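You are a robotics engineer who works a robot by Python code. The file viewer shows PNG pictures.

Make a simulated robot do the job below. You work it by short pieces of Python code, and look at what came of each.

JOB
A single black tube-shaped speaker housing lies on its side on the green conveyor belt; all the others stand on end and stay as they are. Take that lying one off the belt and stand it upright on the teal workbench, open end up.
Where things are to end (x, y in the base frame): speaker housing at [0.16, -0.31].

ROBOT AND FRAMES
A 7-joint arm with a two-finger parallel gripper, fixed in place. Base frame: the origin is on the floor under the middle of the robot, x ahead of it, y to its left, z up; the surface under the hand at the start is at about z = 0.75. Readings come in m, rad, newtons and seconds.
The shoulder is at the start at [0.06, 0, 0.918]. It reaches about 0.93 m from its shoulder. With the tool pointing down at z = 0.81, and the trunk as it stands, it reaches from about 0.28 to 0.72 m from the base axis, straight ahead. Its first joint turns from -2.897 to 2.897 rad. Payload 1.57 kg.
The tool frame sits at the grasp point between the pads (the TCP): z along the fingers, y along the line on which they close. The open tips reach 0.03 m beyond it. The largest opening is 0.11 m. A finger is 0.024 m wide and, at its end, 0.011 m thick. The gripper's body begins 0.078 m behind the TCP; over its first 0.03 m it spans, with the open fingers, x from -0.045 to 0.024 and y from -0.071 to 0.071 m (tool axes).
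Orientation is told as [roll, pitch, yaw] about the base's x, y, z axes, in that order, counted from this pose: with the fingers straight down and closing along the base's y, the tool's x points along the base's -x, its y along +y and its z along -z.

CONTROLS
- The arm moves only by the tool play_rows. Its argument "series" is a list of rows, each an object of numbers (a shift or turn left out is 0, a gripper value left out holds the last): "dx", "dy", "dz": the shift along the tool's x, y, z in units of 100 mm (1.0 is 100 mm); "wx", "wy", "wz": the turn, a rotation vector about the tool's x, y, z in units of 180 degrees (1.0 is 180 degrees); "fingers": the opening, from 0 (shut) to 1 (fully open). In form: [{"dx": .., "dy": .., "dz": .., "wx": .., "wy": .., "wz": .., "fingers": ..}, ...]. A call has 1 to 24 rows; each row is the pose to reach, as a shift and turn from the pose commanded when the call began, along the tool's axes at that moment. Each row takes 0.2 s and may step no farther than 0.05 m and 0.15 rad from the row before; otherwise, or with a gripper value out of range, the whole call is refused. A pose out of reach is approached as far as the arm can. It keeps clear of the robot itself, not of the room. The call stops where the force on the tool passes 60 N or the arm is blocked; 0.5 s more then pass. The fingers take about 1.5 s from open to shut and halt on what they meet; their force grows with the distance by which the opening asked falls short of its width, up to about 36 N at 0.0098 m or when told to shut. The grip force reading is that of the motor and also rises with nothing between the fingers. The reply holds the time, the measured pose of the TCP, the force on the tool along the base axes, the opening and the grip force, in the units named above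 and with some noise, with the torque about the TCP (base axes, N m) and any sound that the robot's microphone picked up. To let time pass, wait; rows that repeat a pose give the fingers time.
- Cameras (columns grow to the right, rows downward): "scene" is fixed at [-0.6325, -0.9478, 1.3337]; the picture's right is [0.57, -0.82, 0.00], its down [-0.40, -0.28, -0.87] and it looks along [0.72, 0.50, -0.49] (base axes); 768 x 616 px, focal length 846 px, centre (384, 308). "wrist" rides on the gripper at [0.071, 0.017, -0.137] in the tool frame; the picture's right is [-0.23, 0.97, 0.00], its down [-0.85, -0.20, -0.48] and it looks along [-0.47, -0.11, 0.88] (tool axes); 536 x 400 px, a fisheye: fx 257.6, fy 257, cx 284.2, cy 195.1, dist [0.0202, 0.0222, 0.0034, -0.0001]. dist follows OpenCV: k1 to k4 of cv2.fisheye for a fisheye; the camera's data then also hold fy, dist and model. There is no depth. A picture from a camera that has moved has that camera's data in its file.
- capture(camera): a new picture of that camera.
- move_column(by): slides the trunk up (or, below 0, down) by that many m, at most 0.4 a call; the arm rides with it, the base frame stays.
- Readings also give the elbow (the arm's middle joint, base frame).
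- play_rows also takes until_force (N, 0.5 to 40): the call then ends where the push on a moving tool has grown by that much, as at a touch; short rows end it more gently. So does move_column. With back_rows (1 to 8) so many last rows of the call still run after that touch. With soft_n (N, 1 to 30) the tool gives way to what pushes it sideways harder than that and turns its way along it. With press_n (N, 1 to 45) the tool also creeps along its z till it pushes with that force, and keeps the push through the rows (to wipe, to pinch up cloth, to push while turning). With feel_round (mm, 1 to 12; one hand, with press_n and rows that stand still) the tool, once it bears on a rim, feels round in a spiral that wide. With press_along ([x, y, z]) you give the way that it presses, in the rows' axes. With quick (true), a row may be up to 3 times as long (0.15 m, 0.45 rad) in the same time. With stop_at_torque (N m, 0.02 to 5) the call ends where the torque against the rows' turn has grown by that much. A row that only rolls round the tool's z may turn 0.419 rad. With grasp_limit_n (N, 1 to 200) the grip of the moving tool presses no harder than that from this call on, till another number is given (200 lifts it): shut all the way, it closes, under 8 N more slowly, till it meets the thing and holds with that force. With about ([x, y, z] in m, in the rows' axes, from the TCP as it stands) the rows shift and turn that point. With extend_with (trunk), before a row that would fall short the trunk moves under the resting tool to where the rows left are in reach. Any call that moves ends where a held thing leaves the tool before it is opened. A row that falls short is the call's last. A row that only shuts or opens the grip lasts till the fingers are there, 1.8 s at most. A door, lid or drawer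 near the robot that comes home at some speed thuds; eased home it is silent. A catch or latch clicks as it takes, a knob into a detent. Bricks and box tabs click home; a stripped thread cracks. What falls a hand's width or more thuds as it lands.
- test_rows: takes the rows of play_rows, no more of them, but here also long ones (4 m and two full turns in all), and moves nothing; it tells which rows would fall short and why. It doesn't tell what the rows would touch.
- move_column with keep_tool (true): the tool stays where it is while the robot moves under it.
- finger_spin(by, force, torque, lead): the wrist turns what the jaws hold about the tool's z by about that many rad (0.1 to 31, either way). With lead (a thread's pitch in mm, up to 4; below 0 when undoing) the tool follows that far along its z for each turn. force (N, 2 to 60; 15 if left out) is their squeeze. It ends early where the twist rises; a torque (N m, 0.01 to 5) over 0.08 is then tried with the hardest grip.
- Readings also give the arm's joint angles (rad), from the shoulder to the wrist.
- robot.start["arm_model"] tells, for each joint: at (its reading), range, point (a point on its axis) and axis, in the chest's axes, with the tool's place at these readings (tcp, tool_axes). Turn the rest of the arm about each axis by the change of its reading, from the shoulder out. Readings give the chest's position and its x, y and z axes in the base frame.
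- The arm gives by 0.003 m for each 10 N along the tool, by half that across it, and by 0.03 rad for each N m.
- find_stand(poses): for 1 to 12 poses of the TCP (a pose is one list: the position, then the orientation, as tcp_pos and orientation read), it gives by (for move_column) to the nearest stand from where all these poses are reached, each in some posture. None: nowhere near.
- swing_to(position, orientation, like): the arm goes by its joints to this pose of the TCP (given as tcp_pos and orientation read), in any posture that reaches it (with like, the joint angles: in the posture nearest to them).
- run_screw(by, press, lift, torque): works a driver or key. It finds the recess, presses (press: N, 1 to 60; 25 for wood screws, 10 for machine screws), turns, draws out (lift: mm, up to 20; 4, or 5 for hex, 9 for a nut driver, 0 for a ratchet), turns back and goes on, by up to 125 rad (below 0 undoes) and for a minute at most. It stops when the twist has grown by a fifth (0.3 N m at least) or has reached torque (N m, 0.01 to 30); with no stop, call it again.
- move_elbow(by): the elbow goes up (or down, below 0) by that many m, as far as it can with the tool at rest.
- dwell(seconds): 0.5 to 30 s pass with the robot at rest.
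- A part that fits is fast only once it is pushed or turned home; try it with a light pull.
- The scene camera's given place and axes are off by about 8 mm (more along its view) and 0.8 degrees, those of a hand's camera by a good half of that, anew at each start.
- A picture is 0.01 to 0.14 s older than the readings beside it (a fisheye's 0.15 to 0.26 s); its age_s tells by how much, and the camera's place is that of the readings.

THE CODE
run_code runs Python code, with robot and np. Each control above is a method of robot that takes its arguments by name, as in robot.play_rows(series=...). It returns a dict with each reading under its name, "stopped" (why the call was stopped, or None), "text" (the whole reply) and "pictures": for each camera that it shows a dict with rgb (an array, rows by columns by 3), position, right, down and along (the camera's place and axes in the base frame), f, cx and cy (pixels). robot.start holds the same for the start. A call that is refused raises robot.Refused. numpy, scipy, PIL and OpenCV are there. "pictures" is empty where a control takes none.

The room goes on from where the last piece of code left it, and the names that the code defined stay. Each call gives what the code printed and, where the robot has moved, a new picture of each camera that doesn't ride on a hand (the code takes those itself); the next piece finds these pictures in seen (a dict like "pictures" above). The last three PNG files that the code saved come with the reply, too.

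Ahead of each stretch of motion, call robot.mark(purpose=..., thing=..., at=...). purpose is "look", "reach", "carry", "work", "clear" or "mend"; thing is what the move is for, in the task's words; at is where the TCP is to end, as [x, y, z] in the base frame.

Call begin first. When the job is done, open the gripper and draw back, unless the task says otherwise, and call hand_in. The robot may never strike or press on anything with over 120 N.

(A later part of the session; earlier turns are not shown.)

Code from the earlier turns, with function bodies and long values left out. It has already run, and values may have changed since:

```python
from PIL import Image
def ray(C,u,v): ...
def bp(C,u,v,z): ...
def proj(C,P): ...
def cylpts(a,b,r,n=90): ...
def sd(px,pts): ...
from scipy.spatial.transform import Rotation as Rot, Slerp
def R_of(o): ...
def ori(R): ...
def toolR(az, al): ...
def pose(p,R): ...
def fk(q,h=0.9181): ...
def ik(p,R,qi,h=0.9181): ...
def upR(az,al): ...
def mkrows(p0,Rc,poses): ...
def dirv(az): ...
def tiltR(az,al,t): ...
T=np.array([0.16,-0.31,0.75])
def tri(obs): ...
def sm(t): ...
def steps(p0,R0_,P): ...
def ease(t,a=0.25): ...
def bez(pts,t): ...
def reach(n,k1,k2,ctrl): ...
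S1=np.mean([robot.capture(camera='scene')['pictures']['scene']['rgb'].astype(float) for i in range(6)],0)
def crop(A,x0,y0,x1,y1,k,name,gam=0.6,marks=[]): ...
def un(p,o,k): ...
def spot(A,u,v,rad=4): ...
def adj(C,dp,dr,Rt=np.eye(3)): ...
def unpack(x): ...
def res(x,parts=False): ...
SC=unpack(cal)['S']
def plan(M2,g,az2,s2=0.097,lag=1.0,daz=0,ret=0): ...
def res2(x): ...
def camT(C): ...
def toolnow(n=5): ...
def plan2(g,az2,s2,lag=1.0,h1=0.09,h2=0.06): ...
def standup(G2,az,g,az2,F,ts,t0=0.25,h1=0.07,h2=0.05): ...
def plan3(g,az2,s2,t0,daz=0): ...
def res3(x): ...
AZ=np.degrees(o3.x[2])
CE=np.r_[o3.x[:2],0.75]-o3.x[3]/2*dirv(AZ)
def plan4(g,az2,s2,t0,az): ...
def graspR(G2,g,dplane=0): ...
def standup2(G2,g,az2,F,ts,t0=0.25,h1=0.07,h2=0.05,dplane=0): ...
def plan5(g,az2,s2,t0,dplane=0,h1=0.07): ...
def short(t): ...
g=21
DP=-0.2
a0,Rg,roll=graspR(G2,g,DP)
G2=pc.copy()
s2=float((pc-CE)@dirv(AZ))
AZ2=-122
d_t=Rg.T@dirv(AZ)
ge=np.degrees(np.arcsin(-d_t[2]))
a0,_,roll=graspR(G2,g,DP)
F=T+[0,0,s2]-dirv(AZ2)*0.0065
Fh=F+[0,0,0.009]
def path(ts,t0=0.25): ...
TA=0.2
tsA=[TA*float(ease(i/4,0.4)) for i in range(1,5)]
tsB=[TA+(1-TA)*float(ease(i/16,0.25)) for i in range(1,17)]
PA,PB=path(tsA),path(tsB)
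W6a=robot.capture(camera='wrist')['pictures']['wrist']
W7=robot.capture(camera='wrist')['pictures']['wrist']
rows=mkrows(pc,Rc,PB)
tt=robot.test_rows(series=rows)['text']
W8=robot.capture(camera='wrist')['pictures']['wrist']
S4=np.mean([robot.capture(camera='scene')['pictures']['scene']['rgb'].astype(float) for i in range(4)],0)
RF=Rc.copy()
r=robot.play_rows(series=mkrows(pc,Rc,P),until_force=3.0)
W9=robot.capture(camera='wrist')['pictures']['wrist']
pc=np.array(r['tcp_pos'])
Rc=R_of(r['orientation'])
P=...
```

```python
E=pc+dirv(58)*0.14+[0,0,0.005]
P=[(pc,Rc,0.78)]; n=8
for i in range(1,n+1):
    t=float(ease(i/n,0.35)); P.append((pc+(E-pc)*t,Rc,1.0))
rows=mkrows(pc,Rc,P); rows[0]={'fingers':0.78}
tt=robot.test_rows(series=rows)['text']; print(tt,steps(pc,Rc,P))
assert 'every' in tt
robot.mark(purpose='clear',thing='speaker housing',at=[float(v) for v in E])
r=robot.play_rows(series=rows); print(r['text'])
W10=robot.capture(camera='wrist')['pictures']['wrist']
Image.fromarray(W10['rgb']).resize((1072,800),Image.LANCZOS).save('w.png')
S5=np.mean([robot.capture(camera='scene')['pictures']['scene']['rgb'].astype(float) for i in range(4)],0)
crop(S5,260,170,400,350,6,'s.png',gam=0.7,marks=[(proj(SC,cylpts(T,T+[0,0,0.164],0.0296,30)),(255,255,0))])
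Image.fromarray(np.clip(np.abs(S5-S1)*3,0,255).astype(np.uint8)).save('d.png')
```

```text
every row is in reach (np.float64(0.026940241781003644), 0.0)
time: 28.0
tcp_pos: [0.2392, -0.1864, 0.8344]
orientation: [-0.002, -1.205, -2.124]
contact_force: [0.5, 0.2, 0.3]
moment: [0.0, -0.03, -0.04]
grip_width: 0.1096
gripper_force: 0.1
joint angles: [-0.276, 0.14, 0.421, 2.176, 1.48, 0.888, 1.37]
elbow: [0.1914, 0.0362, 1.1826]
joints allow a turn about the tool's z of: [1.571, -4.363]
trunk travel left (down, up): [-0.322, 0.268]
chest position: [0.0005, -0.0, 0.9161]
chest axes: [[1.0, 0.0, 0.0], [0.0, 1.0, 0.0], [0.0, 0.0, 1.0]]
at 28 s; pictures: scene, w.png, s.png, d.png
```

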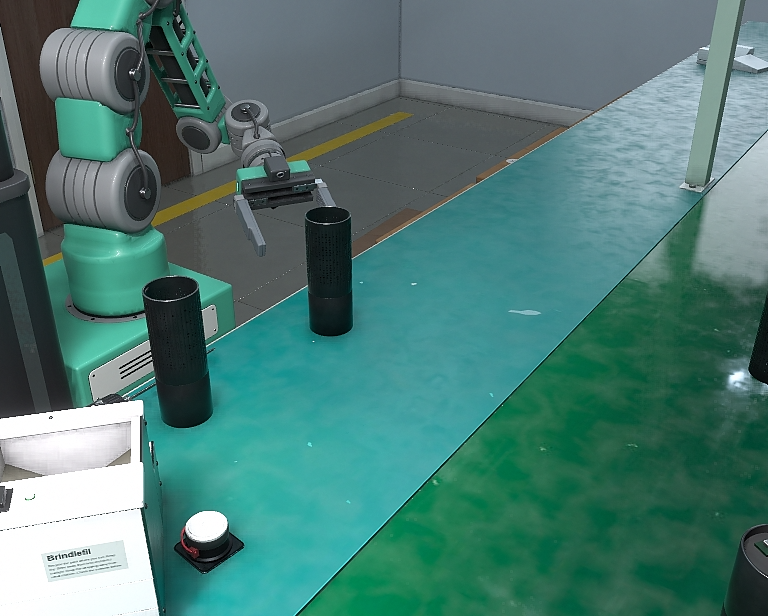

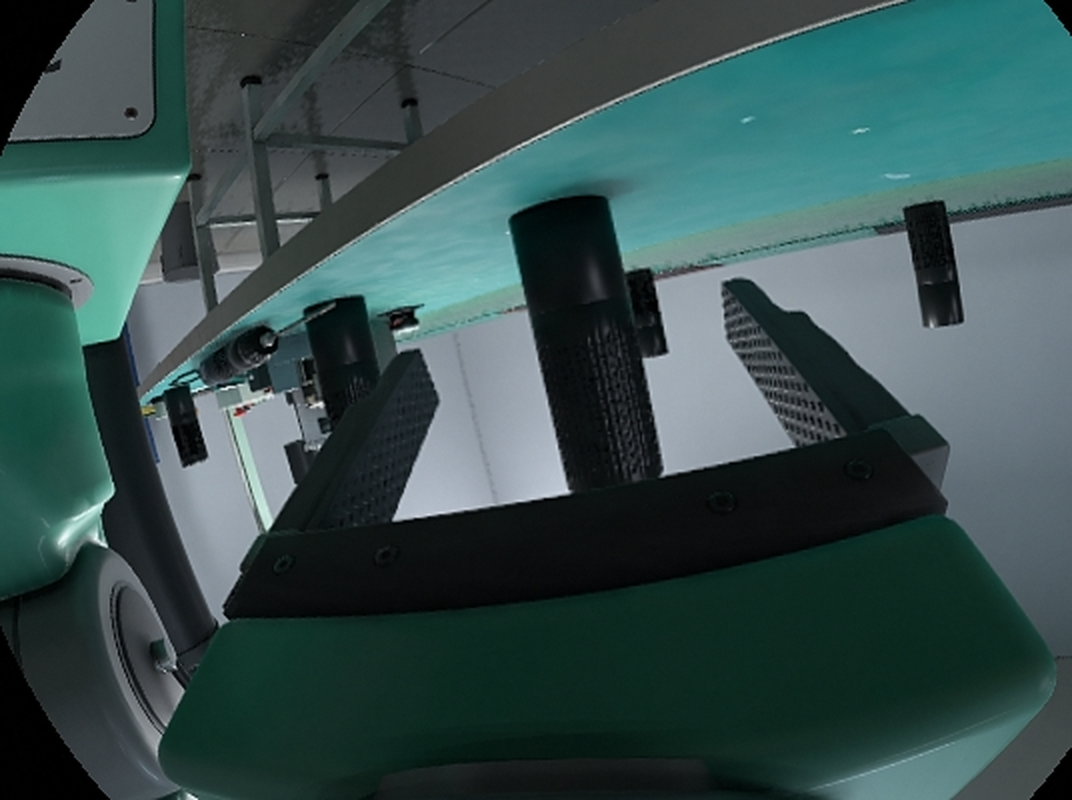

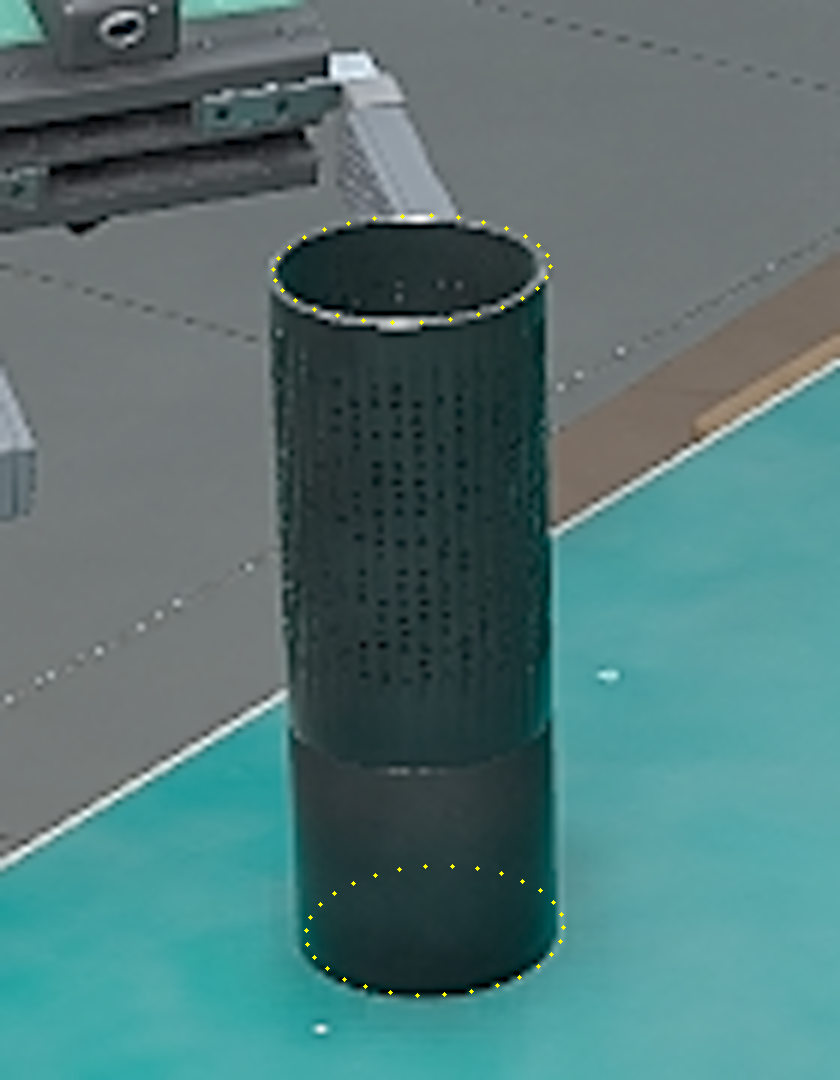

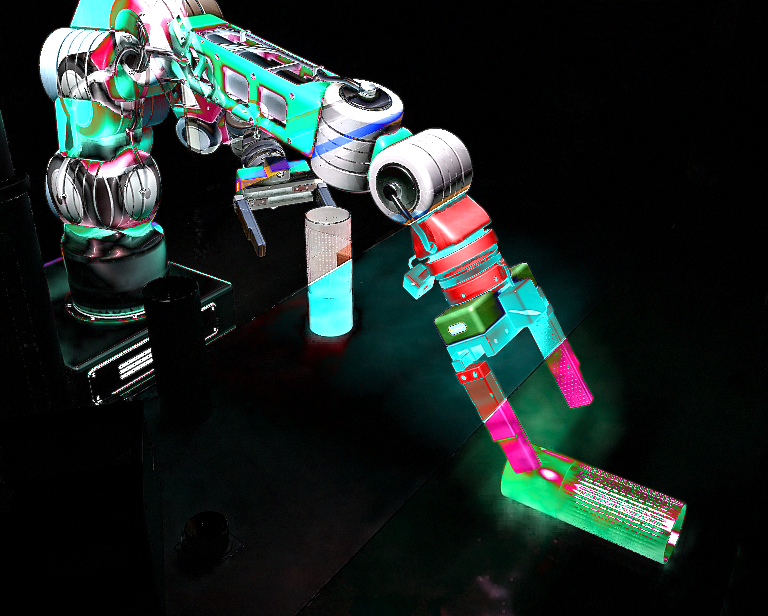

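Request:
hand_in()

```text
Handed in.
```

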